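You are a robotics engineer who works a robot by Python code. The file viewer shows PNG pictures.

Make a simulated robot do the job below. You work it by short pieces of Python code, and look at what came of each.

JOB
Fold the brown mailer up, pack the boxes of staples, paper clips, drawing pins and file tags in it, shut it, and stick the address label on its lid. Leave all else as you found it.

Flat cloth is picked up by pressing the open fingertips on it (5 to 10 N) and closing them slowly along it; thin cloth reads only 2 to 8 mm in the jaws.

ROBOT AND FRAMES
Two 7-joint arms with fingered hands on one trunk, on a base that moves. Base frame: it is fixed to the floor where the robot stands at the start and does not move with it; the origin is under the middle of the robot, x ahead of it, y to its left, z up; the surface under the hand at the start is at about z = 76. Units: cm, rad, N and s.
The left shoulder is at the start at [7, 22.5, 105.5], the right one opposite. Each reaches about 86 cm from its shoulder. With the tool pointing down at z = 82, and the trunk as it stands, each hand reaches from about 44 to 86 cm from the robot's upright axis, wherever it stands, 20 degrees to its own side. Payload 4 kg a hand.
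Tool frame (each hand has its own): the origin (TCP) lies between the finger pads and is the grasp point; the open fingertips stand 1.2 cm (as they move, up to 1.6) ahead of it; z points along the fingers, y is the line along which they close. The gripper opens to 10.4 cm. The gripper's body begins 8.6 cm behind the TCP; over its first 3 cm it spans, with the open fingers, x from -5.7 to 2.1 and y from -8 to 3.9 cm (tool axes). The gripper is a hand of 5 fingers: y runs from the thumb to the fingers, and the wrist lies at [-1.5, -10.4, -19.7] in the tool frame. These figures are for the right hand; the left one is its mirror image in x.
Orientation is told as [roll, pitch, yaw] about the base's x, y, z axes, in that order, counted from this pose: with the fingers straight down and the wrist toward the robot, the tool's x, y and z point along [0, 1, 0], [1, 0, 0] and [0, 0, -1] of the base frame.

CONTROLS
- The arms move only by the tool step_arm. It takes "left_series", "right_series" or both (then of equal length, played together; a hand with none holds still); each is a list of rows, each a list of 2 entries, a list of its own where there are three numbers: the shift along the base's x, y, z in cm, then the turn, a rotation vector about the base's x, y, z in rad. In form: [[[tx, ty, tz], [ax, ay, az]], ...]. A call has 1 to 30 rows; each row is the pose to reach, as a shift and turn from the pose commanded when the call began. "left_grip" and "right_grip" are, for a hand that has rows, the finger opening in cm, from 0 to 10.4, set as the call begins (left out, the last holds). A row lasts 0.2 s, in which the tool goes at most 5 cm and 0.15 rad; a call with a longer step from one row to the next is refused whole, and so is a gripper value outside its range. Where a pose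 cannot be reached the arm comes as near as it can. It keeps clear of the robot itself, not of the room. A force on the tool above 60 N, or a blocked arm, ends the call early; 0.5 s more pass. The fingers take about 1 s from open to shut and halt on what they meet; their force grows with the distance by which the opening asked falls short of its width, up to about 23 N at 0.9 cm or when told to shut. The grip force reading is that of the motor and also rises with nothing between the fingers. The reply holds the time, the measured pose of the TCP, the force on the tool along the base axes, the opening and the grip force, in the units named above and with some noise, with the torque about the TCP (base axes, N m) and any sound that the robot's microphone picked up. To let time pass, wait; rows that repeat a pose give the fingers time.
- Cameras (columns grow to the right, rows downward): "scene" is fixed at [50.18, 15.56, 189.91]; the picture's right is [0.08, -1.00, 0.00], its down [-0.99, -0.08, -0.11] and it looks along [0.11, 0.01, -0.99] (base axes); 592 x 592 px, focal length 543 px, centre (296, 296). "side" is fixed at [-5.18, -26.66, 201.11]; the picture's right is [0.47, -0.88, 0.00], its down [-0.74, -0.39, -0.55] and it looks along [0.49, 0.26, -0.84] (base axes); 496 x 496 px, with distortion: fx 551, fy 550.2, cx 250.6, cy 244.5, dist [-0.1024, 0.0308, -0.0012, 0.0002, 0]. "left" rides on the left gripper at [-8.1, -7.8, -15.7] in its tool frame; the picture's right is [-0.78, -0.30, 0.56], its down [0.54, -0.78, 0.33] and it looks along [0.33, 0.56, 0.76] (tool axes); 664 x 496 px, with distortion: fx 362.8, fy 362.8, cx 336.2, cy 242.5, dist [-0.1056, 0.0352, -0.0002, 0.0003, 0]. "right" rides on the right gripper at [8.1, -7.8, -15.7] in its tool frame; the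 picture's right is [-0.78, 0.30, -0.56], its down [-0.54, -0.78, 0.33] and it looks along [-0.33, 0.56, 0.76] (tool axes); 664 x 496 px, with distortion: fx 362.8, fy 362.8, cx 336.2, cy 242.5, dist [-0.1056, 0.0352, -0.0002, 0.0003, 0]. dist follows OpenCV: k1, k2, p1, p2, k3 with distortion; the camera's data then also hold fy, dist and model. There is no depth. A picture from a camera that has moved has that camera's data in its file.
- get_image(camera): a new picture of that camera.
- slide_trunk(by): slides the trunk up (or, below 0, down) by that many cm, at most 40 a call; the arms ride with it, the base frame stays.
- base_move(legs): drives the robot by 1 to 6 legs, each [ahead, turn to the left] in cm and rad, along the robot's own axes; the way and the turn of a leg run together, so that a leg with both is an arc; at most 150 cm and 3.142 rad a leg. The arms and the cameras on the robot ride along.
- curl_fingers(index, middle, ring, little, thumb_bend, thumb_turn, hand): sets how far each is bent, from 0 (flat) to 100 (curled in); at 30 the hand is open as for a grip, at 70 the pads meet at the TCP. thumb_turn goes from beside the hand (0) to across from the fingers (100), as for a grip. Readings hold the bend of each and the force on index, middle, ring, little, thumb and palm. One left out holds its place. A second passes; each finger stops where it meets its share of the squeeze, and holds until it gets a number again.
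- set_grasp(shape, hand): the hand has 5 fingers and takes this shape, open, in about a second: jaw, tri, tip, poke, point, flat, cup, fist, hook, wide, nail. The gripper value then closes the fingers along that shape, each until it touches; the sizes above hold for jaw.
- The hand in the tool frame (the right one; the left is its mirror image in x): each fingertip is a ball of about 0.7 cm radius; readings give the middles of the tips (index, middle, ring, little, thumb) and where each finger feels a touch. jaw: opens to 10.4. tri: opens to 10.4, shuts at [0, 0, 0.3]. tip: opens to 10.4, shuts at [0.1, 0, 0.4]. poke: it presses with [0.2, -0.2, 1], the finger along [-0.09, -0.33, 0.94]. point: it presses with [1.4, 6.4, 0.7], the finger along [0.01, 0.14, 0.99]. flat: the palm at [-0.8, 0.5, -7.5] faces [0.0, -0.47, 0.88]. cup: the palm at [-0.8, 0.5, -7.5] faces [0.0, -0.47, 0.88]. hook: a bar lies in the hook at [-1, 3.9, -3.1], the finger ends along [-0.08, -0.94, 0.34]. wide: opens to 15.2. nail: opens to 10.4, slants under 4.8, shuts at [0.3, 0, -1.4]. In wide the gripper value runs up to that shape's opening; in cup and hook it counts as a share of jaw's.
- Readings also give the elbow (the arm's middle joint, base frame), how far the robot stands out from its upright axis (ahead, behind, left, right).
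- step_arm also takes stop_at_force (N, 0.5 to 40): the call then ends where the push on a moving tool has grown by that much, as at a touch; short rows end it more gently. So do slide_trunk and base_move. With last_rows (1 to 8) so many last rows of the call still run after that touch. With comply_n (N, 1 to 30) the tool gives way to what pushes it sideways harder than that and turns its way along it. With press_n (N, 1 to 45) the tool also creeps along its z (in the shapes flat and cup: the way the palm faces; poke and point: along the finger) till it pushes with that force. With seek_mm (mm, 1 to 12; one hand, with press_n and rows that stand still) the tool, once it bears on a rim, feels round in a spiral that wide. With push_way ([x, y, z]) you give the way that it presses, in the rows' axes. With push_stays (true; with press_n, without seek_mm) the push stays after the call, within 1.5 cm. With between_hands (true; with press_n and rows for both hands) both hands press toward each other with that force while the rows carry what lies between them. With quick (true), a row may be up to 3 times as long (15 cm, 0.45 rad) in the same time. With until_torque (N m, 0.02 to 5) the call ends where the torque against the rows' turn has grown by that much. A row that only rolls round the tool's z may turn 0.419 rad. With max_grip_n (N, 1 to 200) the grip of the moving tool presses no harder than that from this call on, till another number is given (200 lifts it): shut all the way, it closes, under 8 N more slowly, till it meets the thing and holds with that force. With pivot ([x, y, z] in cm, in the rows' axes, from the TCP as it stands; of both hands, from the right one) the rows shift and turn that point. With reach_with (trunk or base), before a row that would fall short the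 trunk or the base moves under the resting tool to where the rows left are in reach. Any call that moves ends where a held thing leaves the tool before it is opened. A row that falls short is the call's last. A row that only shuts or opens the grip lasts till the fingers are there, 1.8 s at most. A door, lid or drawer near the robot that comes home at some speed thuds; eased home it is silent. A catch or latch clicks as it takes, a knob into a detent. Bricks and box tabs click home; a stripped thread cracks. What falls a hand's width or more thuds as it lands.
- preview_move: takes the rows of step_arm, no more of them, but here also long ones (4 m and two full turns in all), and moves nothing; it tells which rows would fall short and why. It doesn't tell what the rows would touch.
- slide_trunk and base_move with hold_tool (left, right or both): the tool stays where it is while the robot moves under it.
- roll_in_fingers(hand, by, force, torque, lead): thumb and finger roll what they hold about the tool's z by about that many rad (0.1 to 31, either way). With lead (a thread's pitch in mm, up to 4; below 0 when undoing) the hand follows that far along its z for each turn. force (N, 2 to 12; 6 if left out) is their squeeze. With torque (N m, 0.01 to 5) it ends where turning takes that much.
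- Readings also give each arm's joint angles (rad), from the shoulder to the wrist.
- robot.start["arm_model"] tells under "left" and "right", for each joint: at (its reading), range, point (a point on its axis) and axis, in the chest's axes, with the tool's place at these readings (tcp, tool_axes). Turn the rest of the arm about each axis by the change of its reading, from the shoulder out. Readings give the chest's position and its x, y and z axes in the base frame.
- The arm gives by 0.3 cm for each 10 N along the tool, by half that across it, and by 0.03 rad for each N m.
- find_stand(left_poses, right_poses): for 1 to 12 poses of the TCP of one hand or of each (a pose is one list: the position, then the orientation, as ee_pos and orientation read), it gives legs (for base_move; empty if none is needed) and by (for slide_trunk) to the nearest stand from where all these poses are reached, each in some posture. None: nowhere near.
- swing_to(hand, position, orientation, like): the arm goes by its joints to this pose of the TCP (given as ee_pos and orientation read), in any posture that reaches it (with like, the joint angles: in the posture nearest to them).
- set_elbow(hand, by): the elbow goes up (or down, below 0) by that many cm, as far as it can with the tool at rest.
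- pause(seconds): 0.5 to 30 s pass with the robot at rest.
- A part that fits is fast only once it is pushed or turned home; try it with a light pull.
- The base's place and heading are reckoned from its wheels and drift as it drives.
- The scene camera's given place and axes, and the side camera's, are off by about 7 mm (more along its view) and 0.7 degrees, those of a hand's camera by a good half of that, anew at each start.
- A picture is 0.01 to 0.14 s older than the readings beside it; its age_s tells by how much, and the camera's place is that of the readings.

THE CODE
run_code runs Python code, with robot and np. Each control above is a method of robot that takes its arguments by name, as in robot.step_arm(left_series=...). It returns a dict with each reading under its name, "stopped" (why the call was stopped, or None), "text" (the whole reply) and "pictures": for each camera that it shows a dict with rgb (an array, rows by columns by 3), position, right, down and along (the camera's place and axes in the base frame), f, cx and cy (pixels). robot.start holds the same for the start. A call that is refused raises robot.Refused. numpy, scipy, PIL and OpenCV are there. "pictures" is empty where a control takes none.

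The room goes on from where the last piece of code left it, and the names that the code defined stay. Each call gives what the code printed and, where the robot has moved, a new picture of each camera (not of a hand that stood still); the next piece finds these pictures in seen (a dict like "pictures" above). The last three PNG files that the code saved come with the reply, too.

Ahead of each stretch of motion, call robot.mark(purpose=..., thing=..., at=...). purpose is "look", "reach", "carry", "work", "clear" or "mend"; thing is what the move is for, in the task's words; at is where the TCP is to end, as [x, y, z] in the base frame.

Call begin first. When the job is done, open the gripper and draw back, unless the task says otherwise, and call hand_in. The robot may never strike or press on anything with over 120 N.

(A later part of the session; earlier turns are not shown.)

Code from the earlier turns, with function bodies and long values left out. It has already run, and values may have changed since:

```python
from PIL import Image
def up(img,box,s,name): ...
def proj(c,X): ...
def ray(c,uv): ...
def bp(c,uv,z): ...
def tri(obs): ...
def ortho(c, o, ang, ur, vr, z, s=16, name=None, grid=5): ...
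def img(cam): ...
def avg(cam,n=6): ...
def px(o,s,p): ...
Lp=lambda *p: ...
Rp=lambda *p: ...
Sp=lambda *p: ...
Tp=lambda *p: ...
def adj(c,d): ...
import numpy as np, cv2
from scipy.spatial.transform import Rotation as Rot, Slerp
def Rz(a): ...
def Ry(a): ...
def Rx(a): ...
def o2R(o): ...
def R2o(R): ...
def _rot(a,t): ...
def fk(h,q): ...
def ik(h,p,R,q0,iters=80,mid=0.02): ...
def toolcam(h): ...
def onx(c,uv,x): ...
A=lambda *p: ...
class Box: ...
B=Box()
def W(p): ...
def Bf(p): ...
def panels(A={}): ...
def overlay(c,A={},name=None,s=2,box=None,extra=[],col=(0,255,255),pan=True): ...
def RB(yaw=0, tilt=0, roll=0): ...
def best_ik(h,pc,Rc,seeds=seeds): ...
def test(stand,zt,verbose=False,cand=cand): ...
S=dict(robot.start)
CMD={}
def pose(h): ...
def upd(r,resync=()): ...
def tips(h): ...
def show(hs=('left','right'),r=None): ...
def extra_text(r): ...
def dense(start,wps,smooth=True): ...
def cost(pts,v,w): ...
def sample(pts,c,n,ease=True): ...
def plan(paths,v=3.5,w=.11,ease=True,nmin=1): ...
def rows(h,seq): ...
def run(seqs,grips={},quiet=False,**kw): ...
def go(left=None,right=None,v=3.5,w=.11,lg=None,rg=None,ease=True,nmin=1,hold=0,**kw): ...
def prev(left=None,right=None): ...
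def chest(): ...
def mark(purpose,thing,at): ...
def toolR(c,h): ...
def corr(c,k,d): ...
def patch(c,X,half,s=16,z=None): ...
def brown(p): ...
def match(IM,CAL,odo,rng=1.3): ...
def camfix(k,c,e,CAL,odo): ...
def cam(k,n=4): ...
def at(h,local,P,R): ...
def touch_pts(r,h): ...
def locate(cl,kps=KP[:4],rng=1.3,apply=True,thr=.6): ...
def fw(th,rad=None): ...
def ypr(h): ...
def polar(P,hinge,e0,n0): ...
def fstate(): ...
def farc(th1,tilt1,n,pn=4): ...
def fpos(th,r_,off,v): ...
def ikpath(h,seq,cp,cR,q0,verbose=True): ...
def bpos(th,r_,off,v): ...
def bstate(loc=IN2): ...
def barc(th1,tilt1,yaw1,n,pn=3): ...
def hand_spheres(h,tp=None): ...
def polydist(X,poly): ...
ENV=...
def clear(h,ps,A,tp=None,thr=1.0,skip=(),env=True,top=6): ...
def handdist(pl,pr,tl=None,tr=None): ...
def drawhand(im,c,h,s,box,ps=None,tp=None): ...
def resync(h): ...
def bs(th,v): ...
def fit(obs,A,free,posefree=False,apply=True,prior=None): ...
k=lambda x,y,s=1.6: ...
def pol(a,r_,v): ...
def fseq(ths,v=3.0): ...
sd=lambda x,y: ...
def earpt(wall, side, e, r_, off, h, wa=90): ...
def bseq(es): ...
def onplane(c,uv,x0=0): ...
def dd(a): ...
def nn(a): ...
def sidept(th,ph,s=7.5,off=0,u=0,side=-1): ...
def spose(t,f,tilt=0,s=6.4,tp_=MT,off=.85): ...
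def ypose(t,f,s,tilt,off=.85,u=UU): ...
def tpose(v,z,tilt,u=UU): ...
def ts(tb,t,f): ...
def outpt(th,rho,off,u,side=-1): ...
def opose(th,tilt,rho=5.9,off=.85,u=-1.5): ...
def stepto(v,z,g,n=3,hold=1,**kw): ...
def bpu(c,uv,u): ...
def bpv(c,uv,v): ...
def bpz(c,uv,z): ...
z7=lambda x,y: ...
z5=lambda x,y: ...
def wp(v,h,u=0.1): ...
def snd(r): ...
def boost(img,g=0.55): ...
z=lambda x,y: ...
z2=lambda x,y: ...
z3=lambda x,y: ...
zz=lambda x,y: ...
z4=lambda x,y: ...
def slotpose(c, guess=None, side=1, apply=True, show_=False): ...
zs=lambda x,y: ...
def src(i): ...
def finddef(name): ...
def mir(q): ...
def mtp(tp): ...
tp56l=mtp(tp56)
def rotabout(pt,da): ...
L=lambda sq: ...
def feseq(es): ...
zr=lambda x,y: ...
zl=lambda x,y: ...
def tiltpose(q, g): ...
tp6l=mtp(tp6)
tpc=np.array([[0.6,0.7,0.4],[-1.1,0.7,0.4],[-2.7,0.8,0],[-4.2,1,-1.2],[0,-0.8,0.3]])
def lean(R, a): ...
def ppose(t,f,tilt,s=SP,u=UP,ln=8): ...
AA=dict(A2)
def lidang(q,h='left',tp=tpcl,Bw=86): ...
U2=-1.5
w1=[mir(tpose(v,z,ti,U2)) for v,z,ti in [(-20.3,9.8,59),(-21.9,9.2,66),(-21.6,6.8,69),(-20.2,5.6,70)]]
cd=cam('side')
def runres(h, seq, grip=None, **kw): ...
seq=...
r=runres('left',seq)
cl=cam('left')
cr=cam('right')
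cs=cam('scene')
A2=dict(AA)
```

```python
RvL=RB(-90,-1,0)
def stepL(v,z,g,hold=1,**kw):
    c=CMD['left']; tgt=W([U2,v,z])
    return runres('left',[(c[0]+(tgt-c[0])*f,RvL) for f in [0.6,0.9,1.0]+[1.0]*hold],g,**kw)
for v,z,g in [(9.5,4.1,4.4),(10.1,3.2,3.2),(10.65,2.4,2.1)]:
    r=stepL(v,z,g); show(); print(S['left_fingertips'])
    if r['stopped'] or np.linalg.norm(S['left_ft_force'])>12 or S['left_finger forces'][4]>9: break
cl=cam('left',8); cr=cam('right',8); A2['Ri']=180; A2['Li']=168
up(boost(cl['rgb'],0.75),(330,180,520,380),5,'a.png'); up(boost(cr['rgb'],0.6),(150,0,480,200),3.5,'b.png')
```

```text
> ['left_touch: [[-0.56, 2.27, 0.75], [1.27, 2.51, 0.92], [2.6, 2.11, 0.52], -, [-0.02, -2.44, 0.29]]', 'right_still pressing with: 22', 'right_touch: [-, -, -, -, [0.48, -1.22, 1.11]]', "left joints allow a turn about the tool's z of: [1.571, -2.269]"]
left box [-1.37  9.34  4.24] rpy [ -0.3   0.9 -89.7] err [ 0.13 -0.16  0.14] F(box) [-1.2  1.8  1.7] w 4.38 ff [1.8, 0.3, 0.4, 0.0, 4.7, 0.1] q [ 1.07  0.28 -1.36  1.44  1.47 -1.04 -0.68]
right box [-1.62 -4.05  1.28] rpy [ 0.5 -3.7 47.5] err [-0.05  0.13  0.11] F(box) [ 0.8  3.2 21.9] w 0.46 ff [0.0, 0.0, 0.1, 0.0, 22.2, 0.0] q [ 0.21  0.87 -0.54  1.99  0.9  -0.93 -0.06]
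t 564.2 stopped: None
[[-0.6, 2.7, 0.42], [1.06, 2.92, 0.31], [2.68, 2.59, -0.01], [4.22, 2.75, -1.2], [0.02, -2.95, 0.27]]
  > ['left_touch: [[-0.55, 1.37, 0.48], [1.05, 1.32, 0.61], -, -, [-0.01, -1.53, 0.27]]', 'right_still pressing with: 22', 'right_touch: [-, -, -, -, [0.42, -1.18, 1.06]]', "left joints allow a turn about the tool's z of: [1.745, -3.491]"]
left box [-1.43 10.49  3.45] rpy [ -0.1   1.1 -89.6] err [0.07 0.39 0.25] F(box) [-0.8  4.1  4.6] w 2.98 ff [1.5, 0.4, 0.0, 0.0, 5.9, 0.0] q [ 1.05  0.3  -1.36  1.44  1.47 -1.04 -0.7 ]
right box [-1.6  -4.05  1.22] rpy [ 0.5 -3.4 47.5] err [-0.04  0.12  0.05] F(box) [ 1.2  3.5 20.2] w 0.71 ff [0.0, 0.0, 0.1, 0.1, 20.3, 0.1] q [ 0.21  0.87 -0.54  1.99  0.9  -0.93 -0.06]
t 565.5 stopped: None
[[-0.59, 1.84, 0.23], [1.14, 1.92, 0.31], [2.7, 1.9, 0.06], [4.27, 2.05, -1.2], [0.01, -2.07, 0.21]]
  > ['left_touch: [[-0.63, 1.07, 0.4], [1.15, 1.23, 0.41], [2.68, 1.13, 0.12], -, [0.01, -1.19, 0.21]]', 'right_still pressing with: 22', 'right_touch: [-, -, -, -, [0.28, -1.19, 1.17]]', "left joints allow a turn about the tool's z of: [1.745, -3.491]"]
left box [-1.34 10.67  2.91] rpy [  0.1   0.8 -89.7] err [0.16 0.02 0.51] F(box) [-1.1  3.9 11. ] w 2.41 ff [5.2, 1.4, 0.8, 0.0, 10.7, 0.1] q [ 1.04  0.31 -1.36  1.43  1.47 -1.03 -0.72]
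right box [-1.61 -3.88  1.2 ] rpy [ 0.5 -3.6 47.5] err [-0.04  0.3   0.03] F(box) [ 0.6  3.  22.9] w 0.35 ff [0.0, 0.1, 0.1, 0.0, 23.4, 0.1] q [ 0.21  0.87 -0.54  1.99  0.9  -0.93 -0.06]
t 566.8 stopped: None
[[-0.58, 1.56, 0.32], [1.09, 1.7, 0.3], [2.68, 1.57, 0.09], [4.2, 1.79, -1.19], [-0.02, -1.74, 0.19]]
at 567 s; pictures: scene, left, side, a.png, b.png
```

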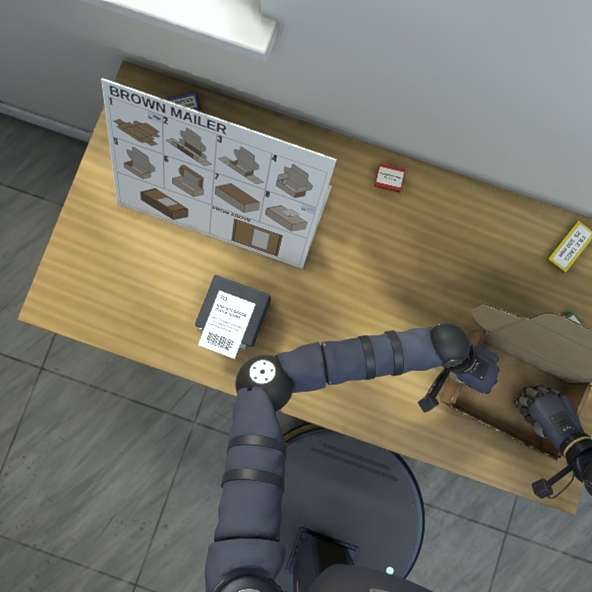

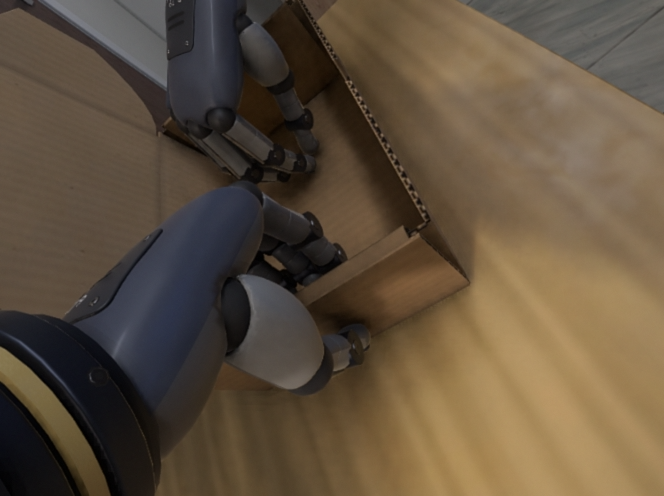

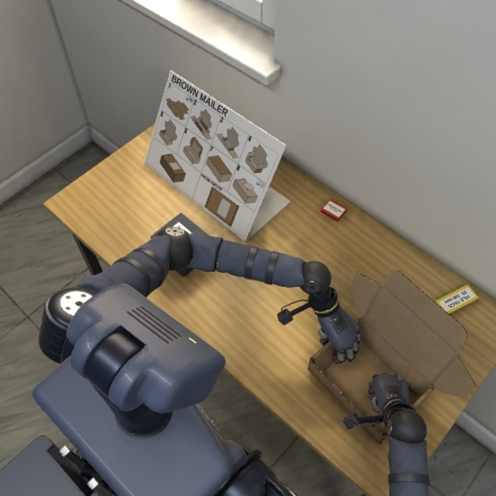

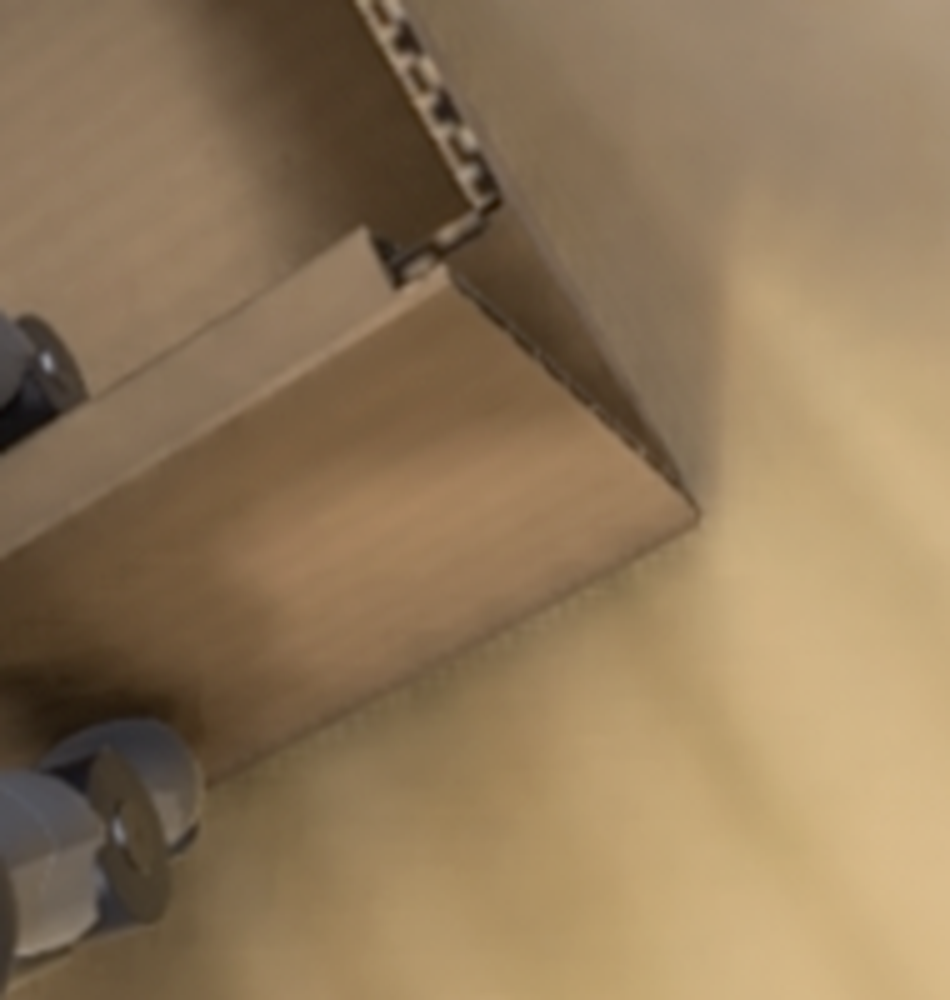

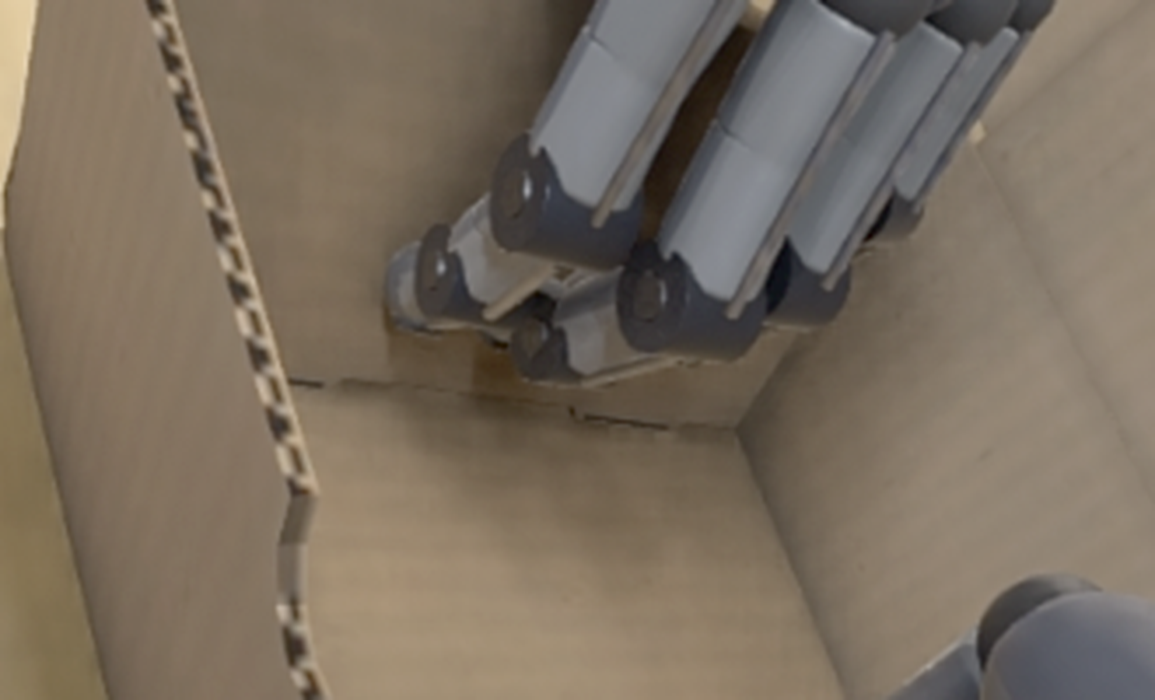

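```python
resync('left'); print(Bf(CMD['left'][0]))
piv=np.array([0,0,.3])
def rockL(v,z,t): return at('left',piv,W([U2,v,z]),RB(-90,t,0))
seq=[rockL(*q) for q in [(10.75,2.45,0),(10.9,2.7,2.5),(11.05,2.8,5.5),(11.15,2.85,8.5),(11.25,2.9,11),(11.3,2.9,12.5),(11.3,2.9,13),(11.3,2.9,13)]]
r=runres('left',seq,0.0,max_grip_n=200); show(); print(snd(r),S['left_touch'])
cl=cam('left',8); cr=cam('right',8)
up(boost(cl['rgb'],0.75),(330,130,520,330),5,'a.png'); up(boost(cr['rgb'],0.6),(150,0,480,200),3.5,'b.png')
```

```text
[-1.32133072 10.61332936  2.58082776]
  > ['left_touch: [[-0.49, 0.54, 0.23], [1.13, 0.48, 0.09], [2.69, 0.7, -0.21], [4.32, 0.9, -1.22], [0.01, -0.3, 0.23]]', 'right_still pressing with: 22', 'right_touch: [-, -, -, -, [0.42, -1.27, 1.22]]', "left joints allow a turn about the tool's z of: [2.269, -2.618]"]
left box [-1.54 11.5   2.96] rpy [ -0.2 -12.7 -90.4] err [-0.04  0.13 -0.23] F(box) [ 2.4  1.4 -0.2] w 1.17 ff [8.9, 4.3, 1.7, 2.8, 19.0, 0.0] q [ 0.91  0.39 -1.23  1.44  1.66 -0.96 -0.98]
right box [-1.47 -3.95  1.31] rpy [ 0.5 -3.6 47.6] err [0.09 0.23 0.14] F(box) [ 0.2  2.5 23.2] w 0.41 ff [0.0, 0.1, 0.0, 0.0, 23.1, 0.0] q [ 0.21  0.87 -0.54  1.99  0.9  -0.94 -0.05]
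t 568.9 stopped: None
[] [[-0.49, 0.54, 0.23], [1.13, 0.48, 0.09], [2.69, 0.7, -0.21], [4.32, 0.9, -1.22], [0.01, -0.3, 0.23]]
at 569 s; pictures: scene, left, side, a.png, b.png
```

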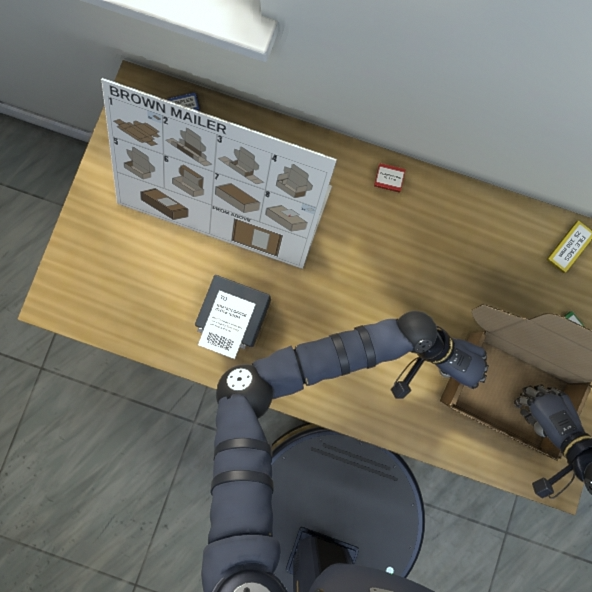

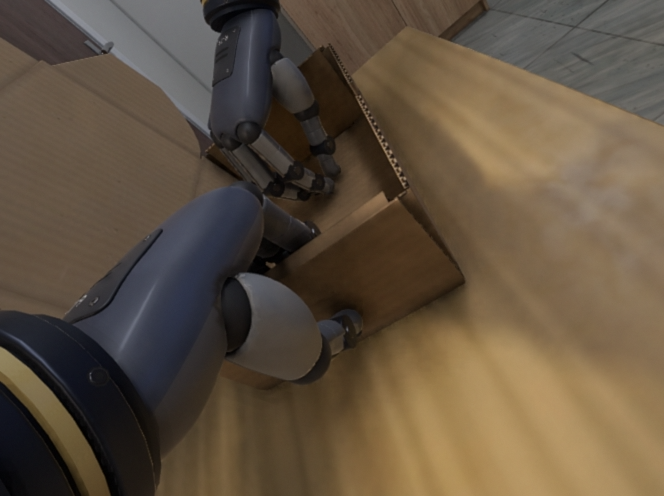

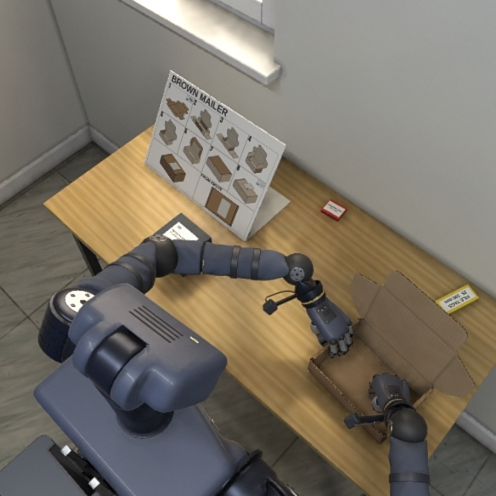

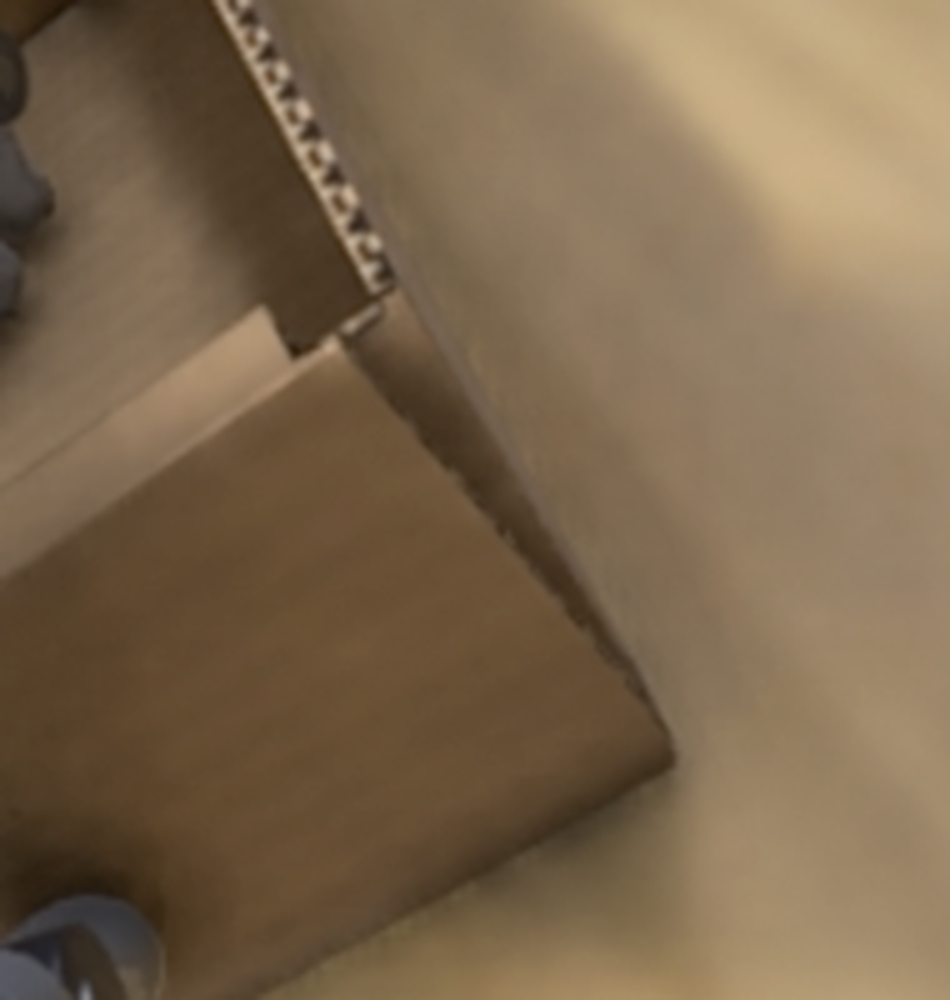

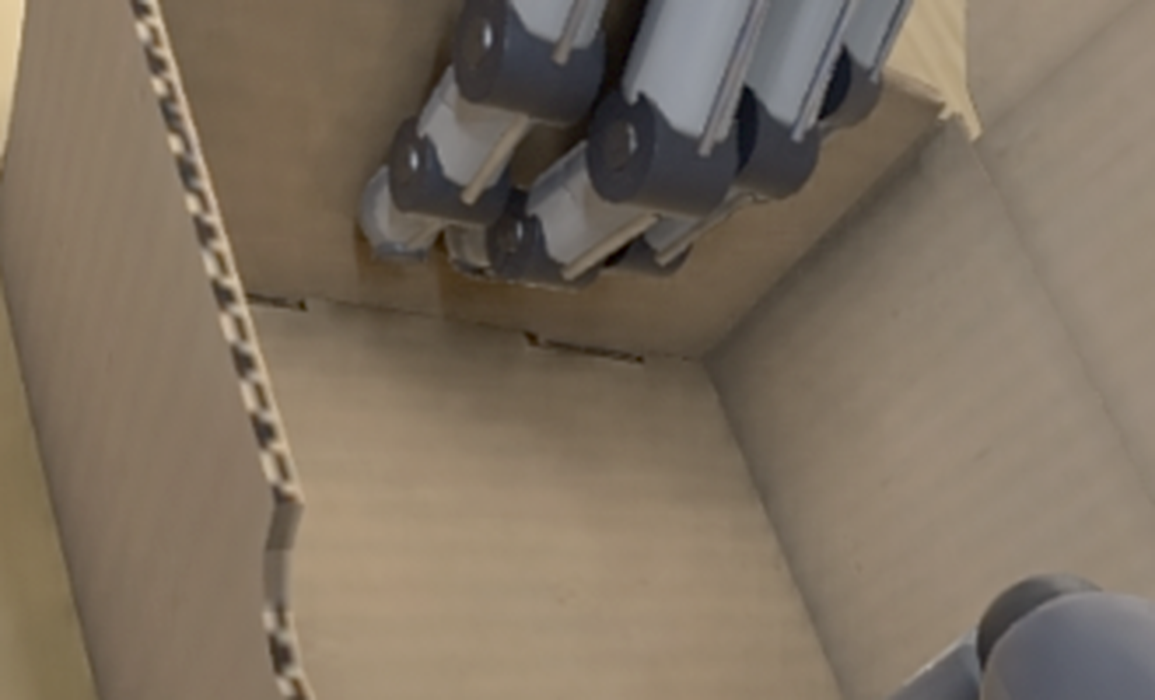

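```python
seq=[rockL(*q) for q in [(11.35,2.8,11),(11.35,2.65,7.5),(11.35,2.5,3),(11.35,2.4,-1.5),(11.35,2.35,-5),(11.35,2.3,-8),(11.35,2.3,-9),(11.35,2.3,-9)]]
r=runres('left',seq); show(); print(snd(r),S['left_touch'])
cl=cam('left',8); cr=cam('right',8); cs=cam('scene'); cd=cam('side')
AA.update(L=90,Li=180,FL=90,BL=90)
up(boost(cr['rgb'],0.6),(150,0,480,200),3.5,'b.png'); overlay(cl,AA,'a.png',1.6); overlay(cd,AA,'c.png',4,(230,250,480,460))
```

```text
> ['left_touch: [[-0.51, 0.62, 0.33], [1.12, 0.38, 0.21], [2.67, 0.41, -0.02], -, [0.04, -0.54, 0.06]]', 'right_still pressing with: 22', 'right_touch: [-, -, -, -, [0.37, -1.15, 1.08]]', "left joints allow a turn about the tool's z of: [1.396, -2.269]"]
left box [-1.54 11.27  2.89] rpy [  0.1   8.7 -90.2] err [-0.04 -0.03  0.29] F(box) [ 0.   0.  10.1] w 1.15 ff [10.9, 4.7, 1.9, 0.1, 17.2, 0.0] q [ 1.11  0.27 -1.43  1.43  1.41 -1.11 -0.62]
right box [-1.57 -4.07  1.12] rpy [ 0.5 -3.6 47.6] err [-0.01  0.1  -0.05] F(box) [ 2.1  2.  19.6] w 0.77 ff [0.0, 0.0, 0.0, 0.1, 19.7, 0.0] q [ 0.21  0.87 -0.54  1.99  0.9  -0.94 -0.05]
t 570.7 stopped: None
[] [[-0.51, 0.62, 0.33], [1.12, 0.38, 0.21], [2.67, 0.41, -0.02], None, [0.04, -0.54, 0.06]]
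at 571 s; pictures: scene, right, left, side, b.png, a.png, c.png
```

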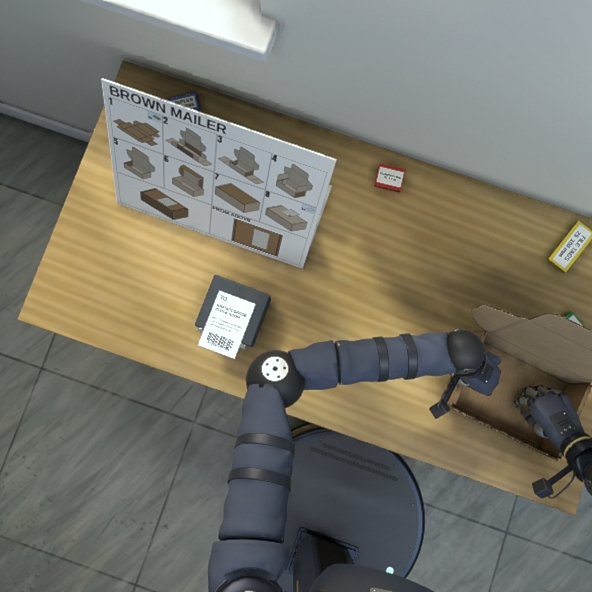

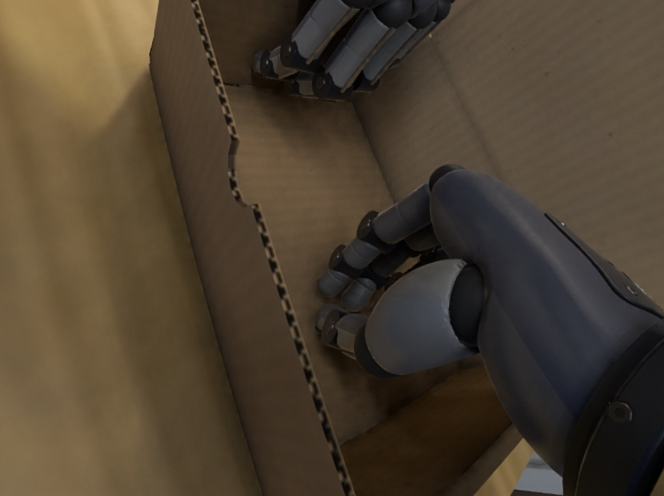

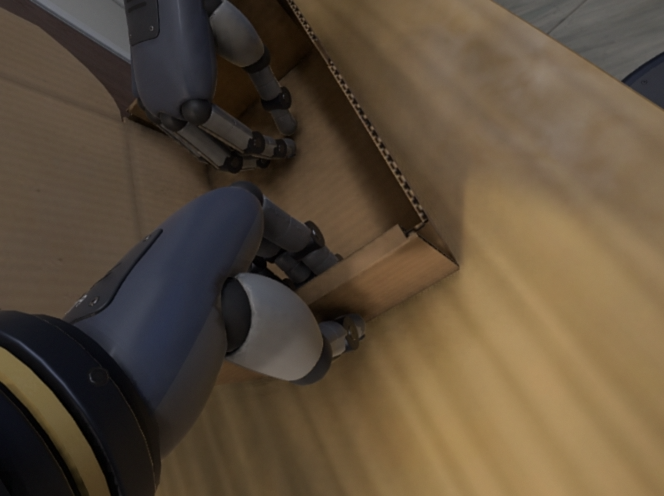

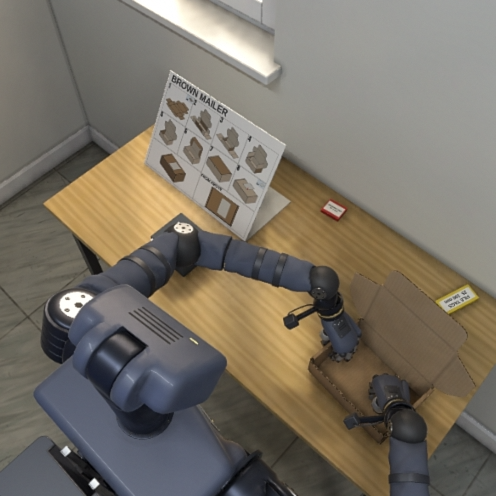

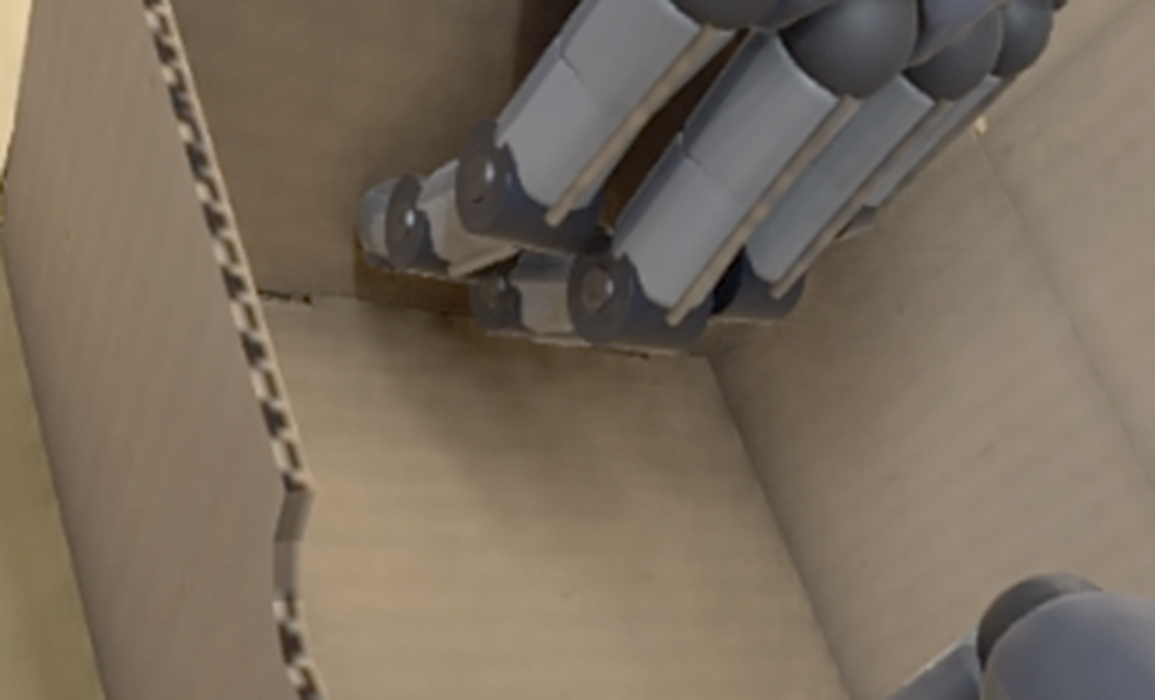

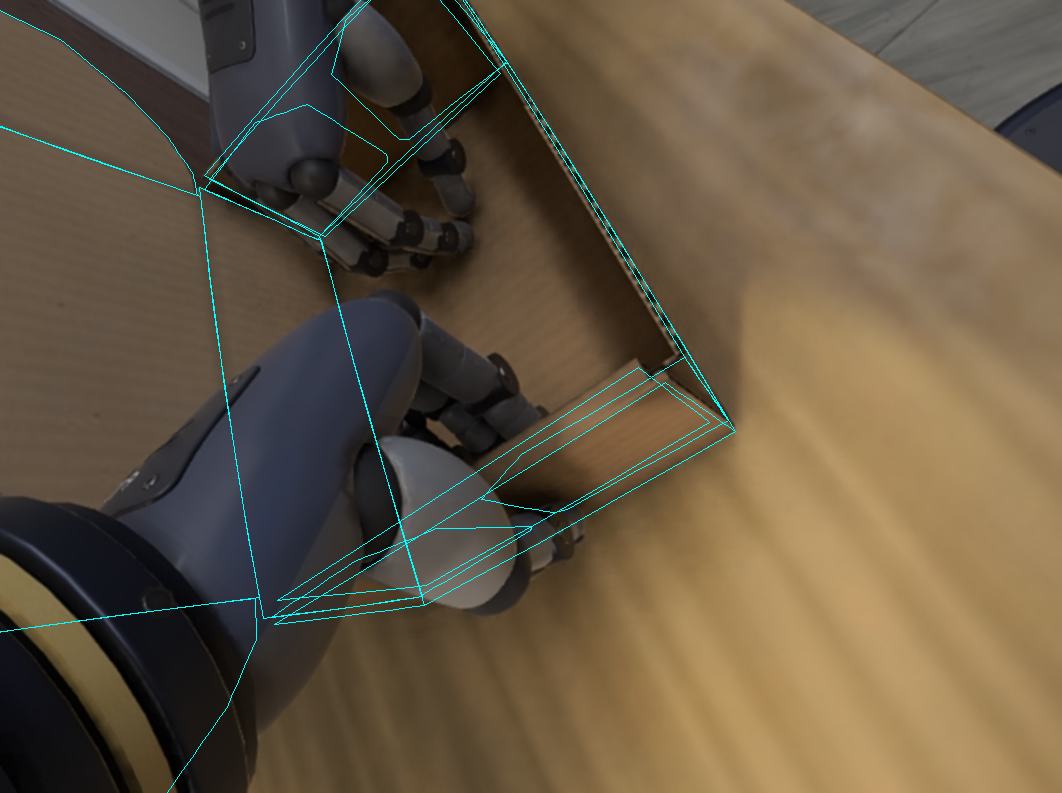

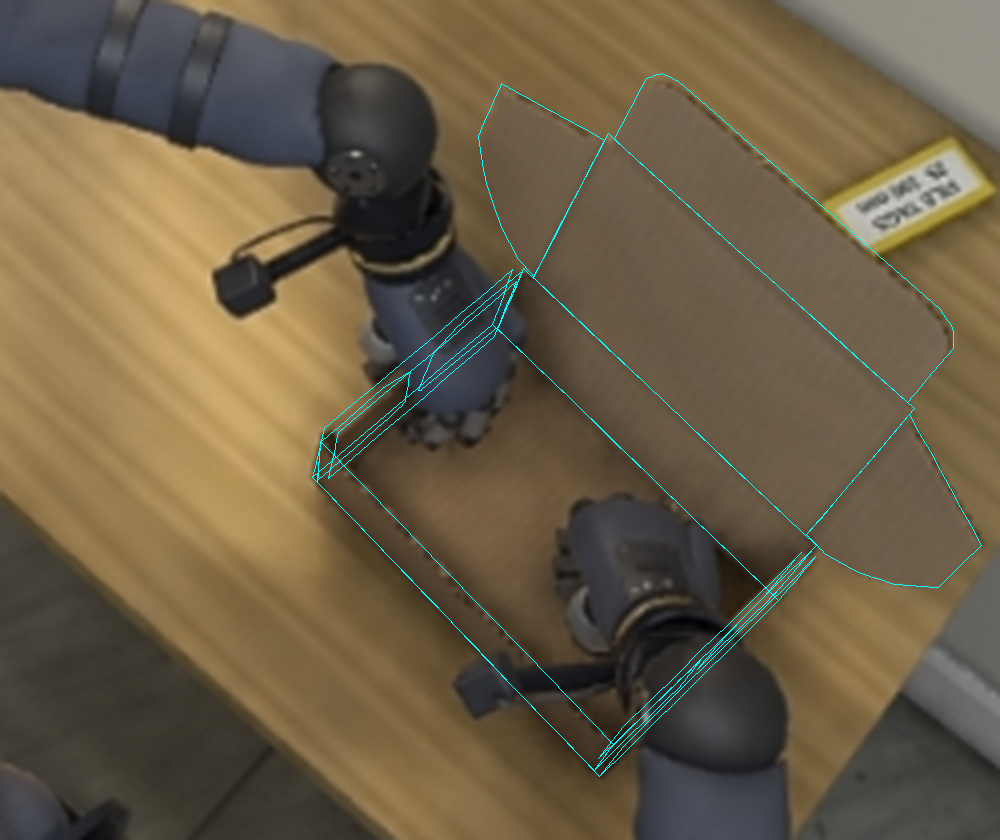

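```python
cs=cam('scene',12); cd=cam('side',12)
def tile(c,boxes,s,name):
    ims=[np.asarray(Image.fromarray(np.asarray(c['rgb'])[y0:y1,x0:x1]).resize(((x1-x0)*s,(y1-y0)*s),Image.LANCZOS)) for x0,y0,x1,y1 in boxes]
    Image.fromarray(np.hstack(ims)).save(name)
tile(cs,[(365,153,415,203),(542,220,592,270),(160,80,210,130)],9,'a.png')
tile(cd,[(310,185,360,235),(432,275,482,325)],10,'b.png')
up(cd['rgb'],(20,40,330,330),3.2,'c.png')
print(B.o,B.a,S['robot x, y, heading'],S['chest position'])
```

```text
[ 45.9202131  -30.12763431  76.28      ] -21.911761297048535 [3.64, -1.49, -0.259] [3.52, -1.41, 116.71]
at 571 s; pictures: a.png, b.png, c.png
```

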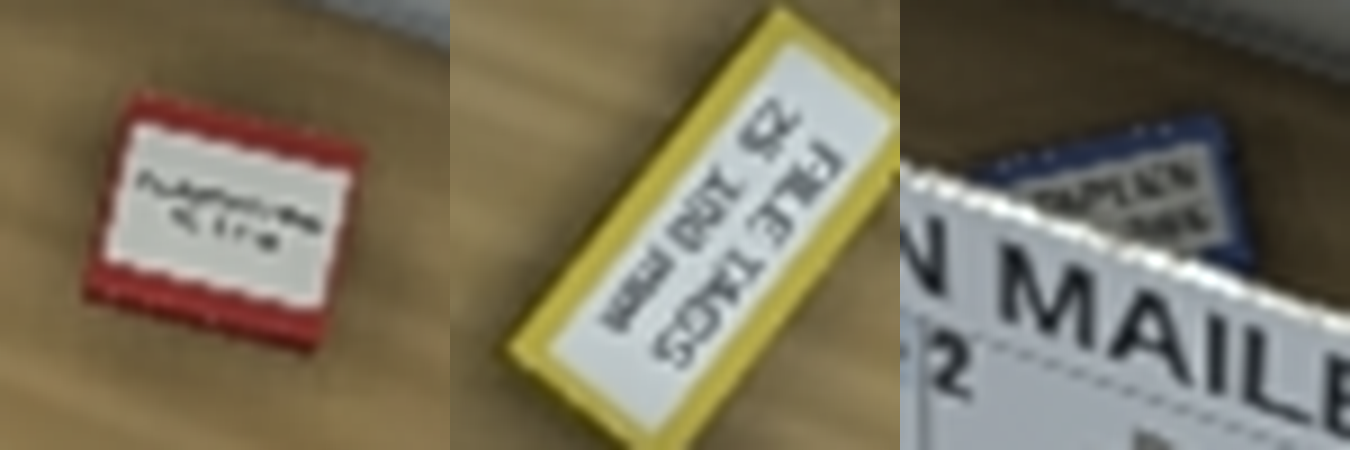

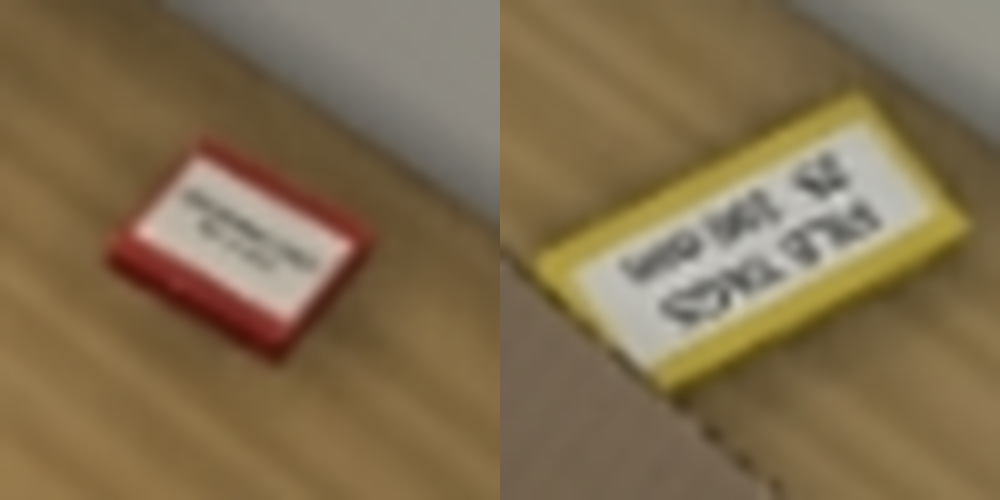

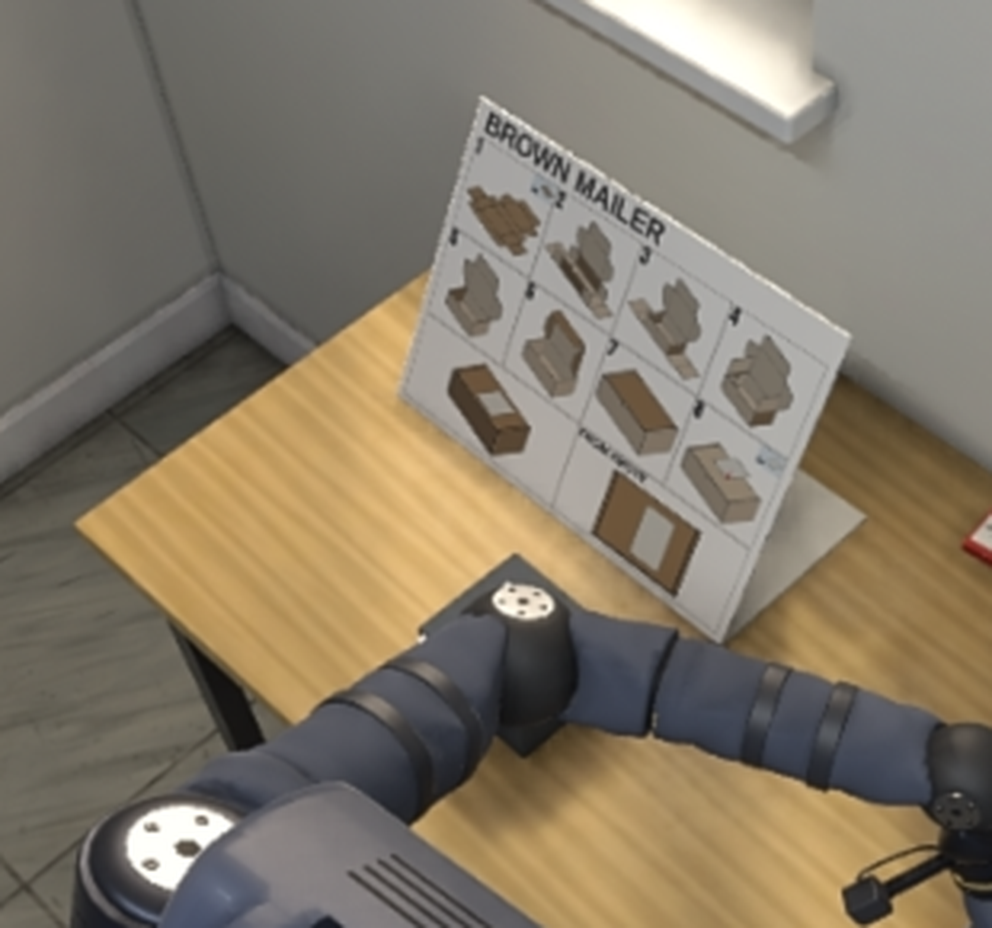

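```python
To=np.array([3.64,-1.5,0]); Ta=-14.7
Tf=lambda p:(np.asarray(p,float)-To)@Rz(Ta)
TW=lambda p:To+Rz(Ta)@np.asarray(p,float)
def hit(c,uv,z):
    d=ray(c,np.array(uv,float)); return c['position']+d*(z-c['position'][2])/d[2]
def rect(P):
    P=np.array(P); e1=(P[1]-P[0]+P[2]-P[3])/2; e2=(P[3]-P[0]+P[2]-P[1])/2
    return np.round(P.mean(0),1),round(np.linalg.norm(e1),1),round(np.degrees(np.arctan2(e1[1],e1[0])),1),round(np.linalg.norm(e2),1),round(np.degrees(np.arctan2(e2[1],e2[0])),1)
t9=lambda x0,y0,s=9:(lambda x,y:(x0+x/s-.45,y0+y/s-.45))
a=t9(365,153); print('pins',rect([Tf(hit(cs,a(*p),77.8)) for p in [(135,88),(368,145),(322,338),(85,282)]]))
b=t9(310,185,10); print('pins side',rect([Tf(hit(cd,b(*p),77.8)) for p in [(205,137),(378,238),(285,350),(112,245)]]))
a=t9(542-50,220); print('tags',rect([Tf(hit(cs,a(*p),77.8)) for p in [(778,5),(935,135),(668,475),(508,350)]]))
b=t9(432-50,275,10); print('tags side',rect([Tf(hit(cd,b(*p),77.8)) for p in [(858,92),(972,228),(662,392),(535,258)]]))
a=t9(380,280,5); print('clips',rect([Tf(hit(cs,a(*p),77.8)) for p in [(958,155),(1030,243),(903,348),(835,262)]]))
b=t9(230,250,4); print('clips side',[np.round(Tf(hit(cd,b(*p),77.8)),1) for p in [(852,380),(878,448)]])
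a=t9(160-100,80); print('staples',[np.round(Tf(hit(cs,a(*p),77.8)),1) for p in [(975,163),(1222,110),(1258,275)]])
print('table',[np.round(Tf(hit(cs,p,76)),1) for p in [(123,60),(20,319),(577,513),(592,218)]])
print('board',np.round([Tf(p) for p in ENV['board']],1).tolist(),'disp',np.round([Tf(p) for p in ENV['disp']],1).tolist())
e=lambda x,y:(20+x/3.2,40+y/3.2)
print('room corner floor',np.round(Tf(hit(cd,e(232,325),0)),1),'left wall',np.round(Tf(hit(cd,e(0,487),0)),1),'plate corner',np.round(Tf(hit(cd,e(866,517),76.2)),1))
print('sill',np.round(Tf(tri([cs,cd],[(265,57),e(790,143)])),1) if 1 else '')
print('box',np.round(Tf(B.o),1),B.a-Ta)
```

```text
pins (array([83.6, 20.5, 77.8]), np.float64(5.8), np.float64(-84.6), np.float64(4.9), np.float64(-175.4))
pins side (array([83.3, 20.1, 77.8]), np.float64(5.9), np.float64(-86.0), np.float64(4.9), np.float64(-174.7))
tags (array([ 81.9, -20.8,  77.8]), np.float64(4.7), np.float64(-111.1), np.float64(10.7), np.float64(159.5))
tags side (array([ 81.9, -21.2,  77.8]), np.float64(4.6), np.float64(-106.5), np.float64(10.4), np.float64(159.3))
clips (array([ 64.4, -24.5,  77.8]), np.float64(4.6), np.float64(-123.7), np.float64(7.0), np.float64(148.1))
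clips side [array([ 68.3, -25.1,  77.8]), array([ 65.6, -28.7,  77.8])]
staples [array([84.3, 71.5, 77.8]), array([87.5, 66.3, 77.8]), array([83.9, 64.1, 77.8])]
table [array([89.9, 84.6, 76. ]), array([29.1, 84.3, 76. ]), array([ 29.5, -38. ,  76. ]), array([ 90., -24.,  76.])]
board [[58.8, 31.5, 76.0], [58.8, 73.8, 76.0], [74.1, 73.7, 102.6], [73.7, 31.5, 103.0]] disp [[39.1, 35.9, 83.3], [39.2, 47.6, 83.3], [50.5, 47.6, 83.3], [50.5, 35.9, 83.3]]
room corner floor [ 88.6 166.6   0. ] left wall [ 44.  166.5   0. ] plate corner [78.  31.6 76.2]
Traceback (most recent call last):
  File "code181", line 22, in <module>
    print('sill',np.round(Tf(tri([cs,cd],[(265,57),e(790,143)])),1) if 1 else '')
                             ~~~^^^^^^^^^^^^^^^^^^^^^^^^^^^^^^^
TypeError: tri() takes 1 positional argument but 2 were given
at 571 s; pictures: none, as the robot has not moved
```

```python
resync('right'); resync('left')
r0=CMD['right']; l0=pose('left'); l0=(l0[0]+[0,0,0.02],RB(-90,-4,0))
tgt=TW([48.0,0,76.28]); da=3.0
pl_box=Bf(l0[0]); a1=B.a+da
l1=(tgt+Rz(B.a+7)@pl_box,Rz(da)@l0[1])
rup=(r0[0]+[0,0,11.5]+Rz(B.a)@[-.5,-1,0],r0[1])
mark('clear','base of the mailer',rup[0])
go(right=[(r0[0]+[0,0,5],r0[1]),rup],left=[l0],v=3)
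mark('carry','the mailer, slid back to the middle',l1[0])
r=go(left=[l1],v=1.8); show(); print(snd(r))
B.o=tgt.copy(); B.a+=7
cl=cam('left'); cr=cam('right'); cs=cam('scene'); cd=cam('side')
overlay(cl,AA,'a.png',1.6); overlay(cs,AA,'b.png',4,(300,250,560,460)); overlay(cr,AA,'c.png',1.6)
```

```text
> ['left_touch: [[-0.57, 0.42, 0.3], [1.11, 0.38, 0.29], [2.71, 0.48, -0.1], [4.29, 0.3, -1.15], [-0.03, -0.53, 0.24]]', "left joints allow a turn about the tool's z of: [1.571, -2.269]", "right joints allow a turn about the tool's z of: [1.222, -3.491]"]
  > ['left_touch: [[-0.59, 0.66, 0.37], [1.09, 0.31, 0.18], [2.7, 0.24, -0.01], -, [0.05, -0.48, 0.15]]', "left joints allow a turn about the tool's z of: [2.618, -2.269]"]
left box [-5.16 27.67  2.81] rpy [ -0.2   4.5 -87.4] err [ 0.03 -0.13 -0.1 ] F(box) [ 0.4 -1.2  6.1] w 0.75 ff [11.2, 6.6, 0.9, 0.1, 17.0, 0.0] q [ 0.99  0.76 -1.31  1.71  1.56 -1.08 -0.85]
right box [-2.35 -5.51 11.7 ] rpy [ 0.6 -2.9 47.5] err [-0.26 -0.42 -0.34] F(box) [ 0.1 -0.8  0.2] w 0.36 ff [0.1, 0.1, 0.0, 0.0, 0.0, 0.0] q [ 0.33  1.   -0.44  2.18  1.07 -1.13  0.06]
t 574.3 stopped: None
[]
at 574 s; pictures: scene, right, left, side, a.png, b.png, c.png
```

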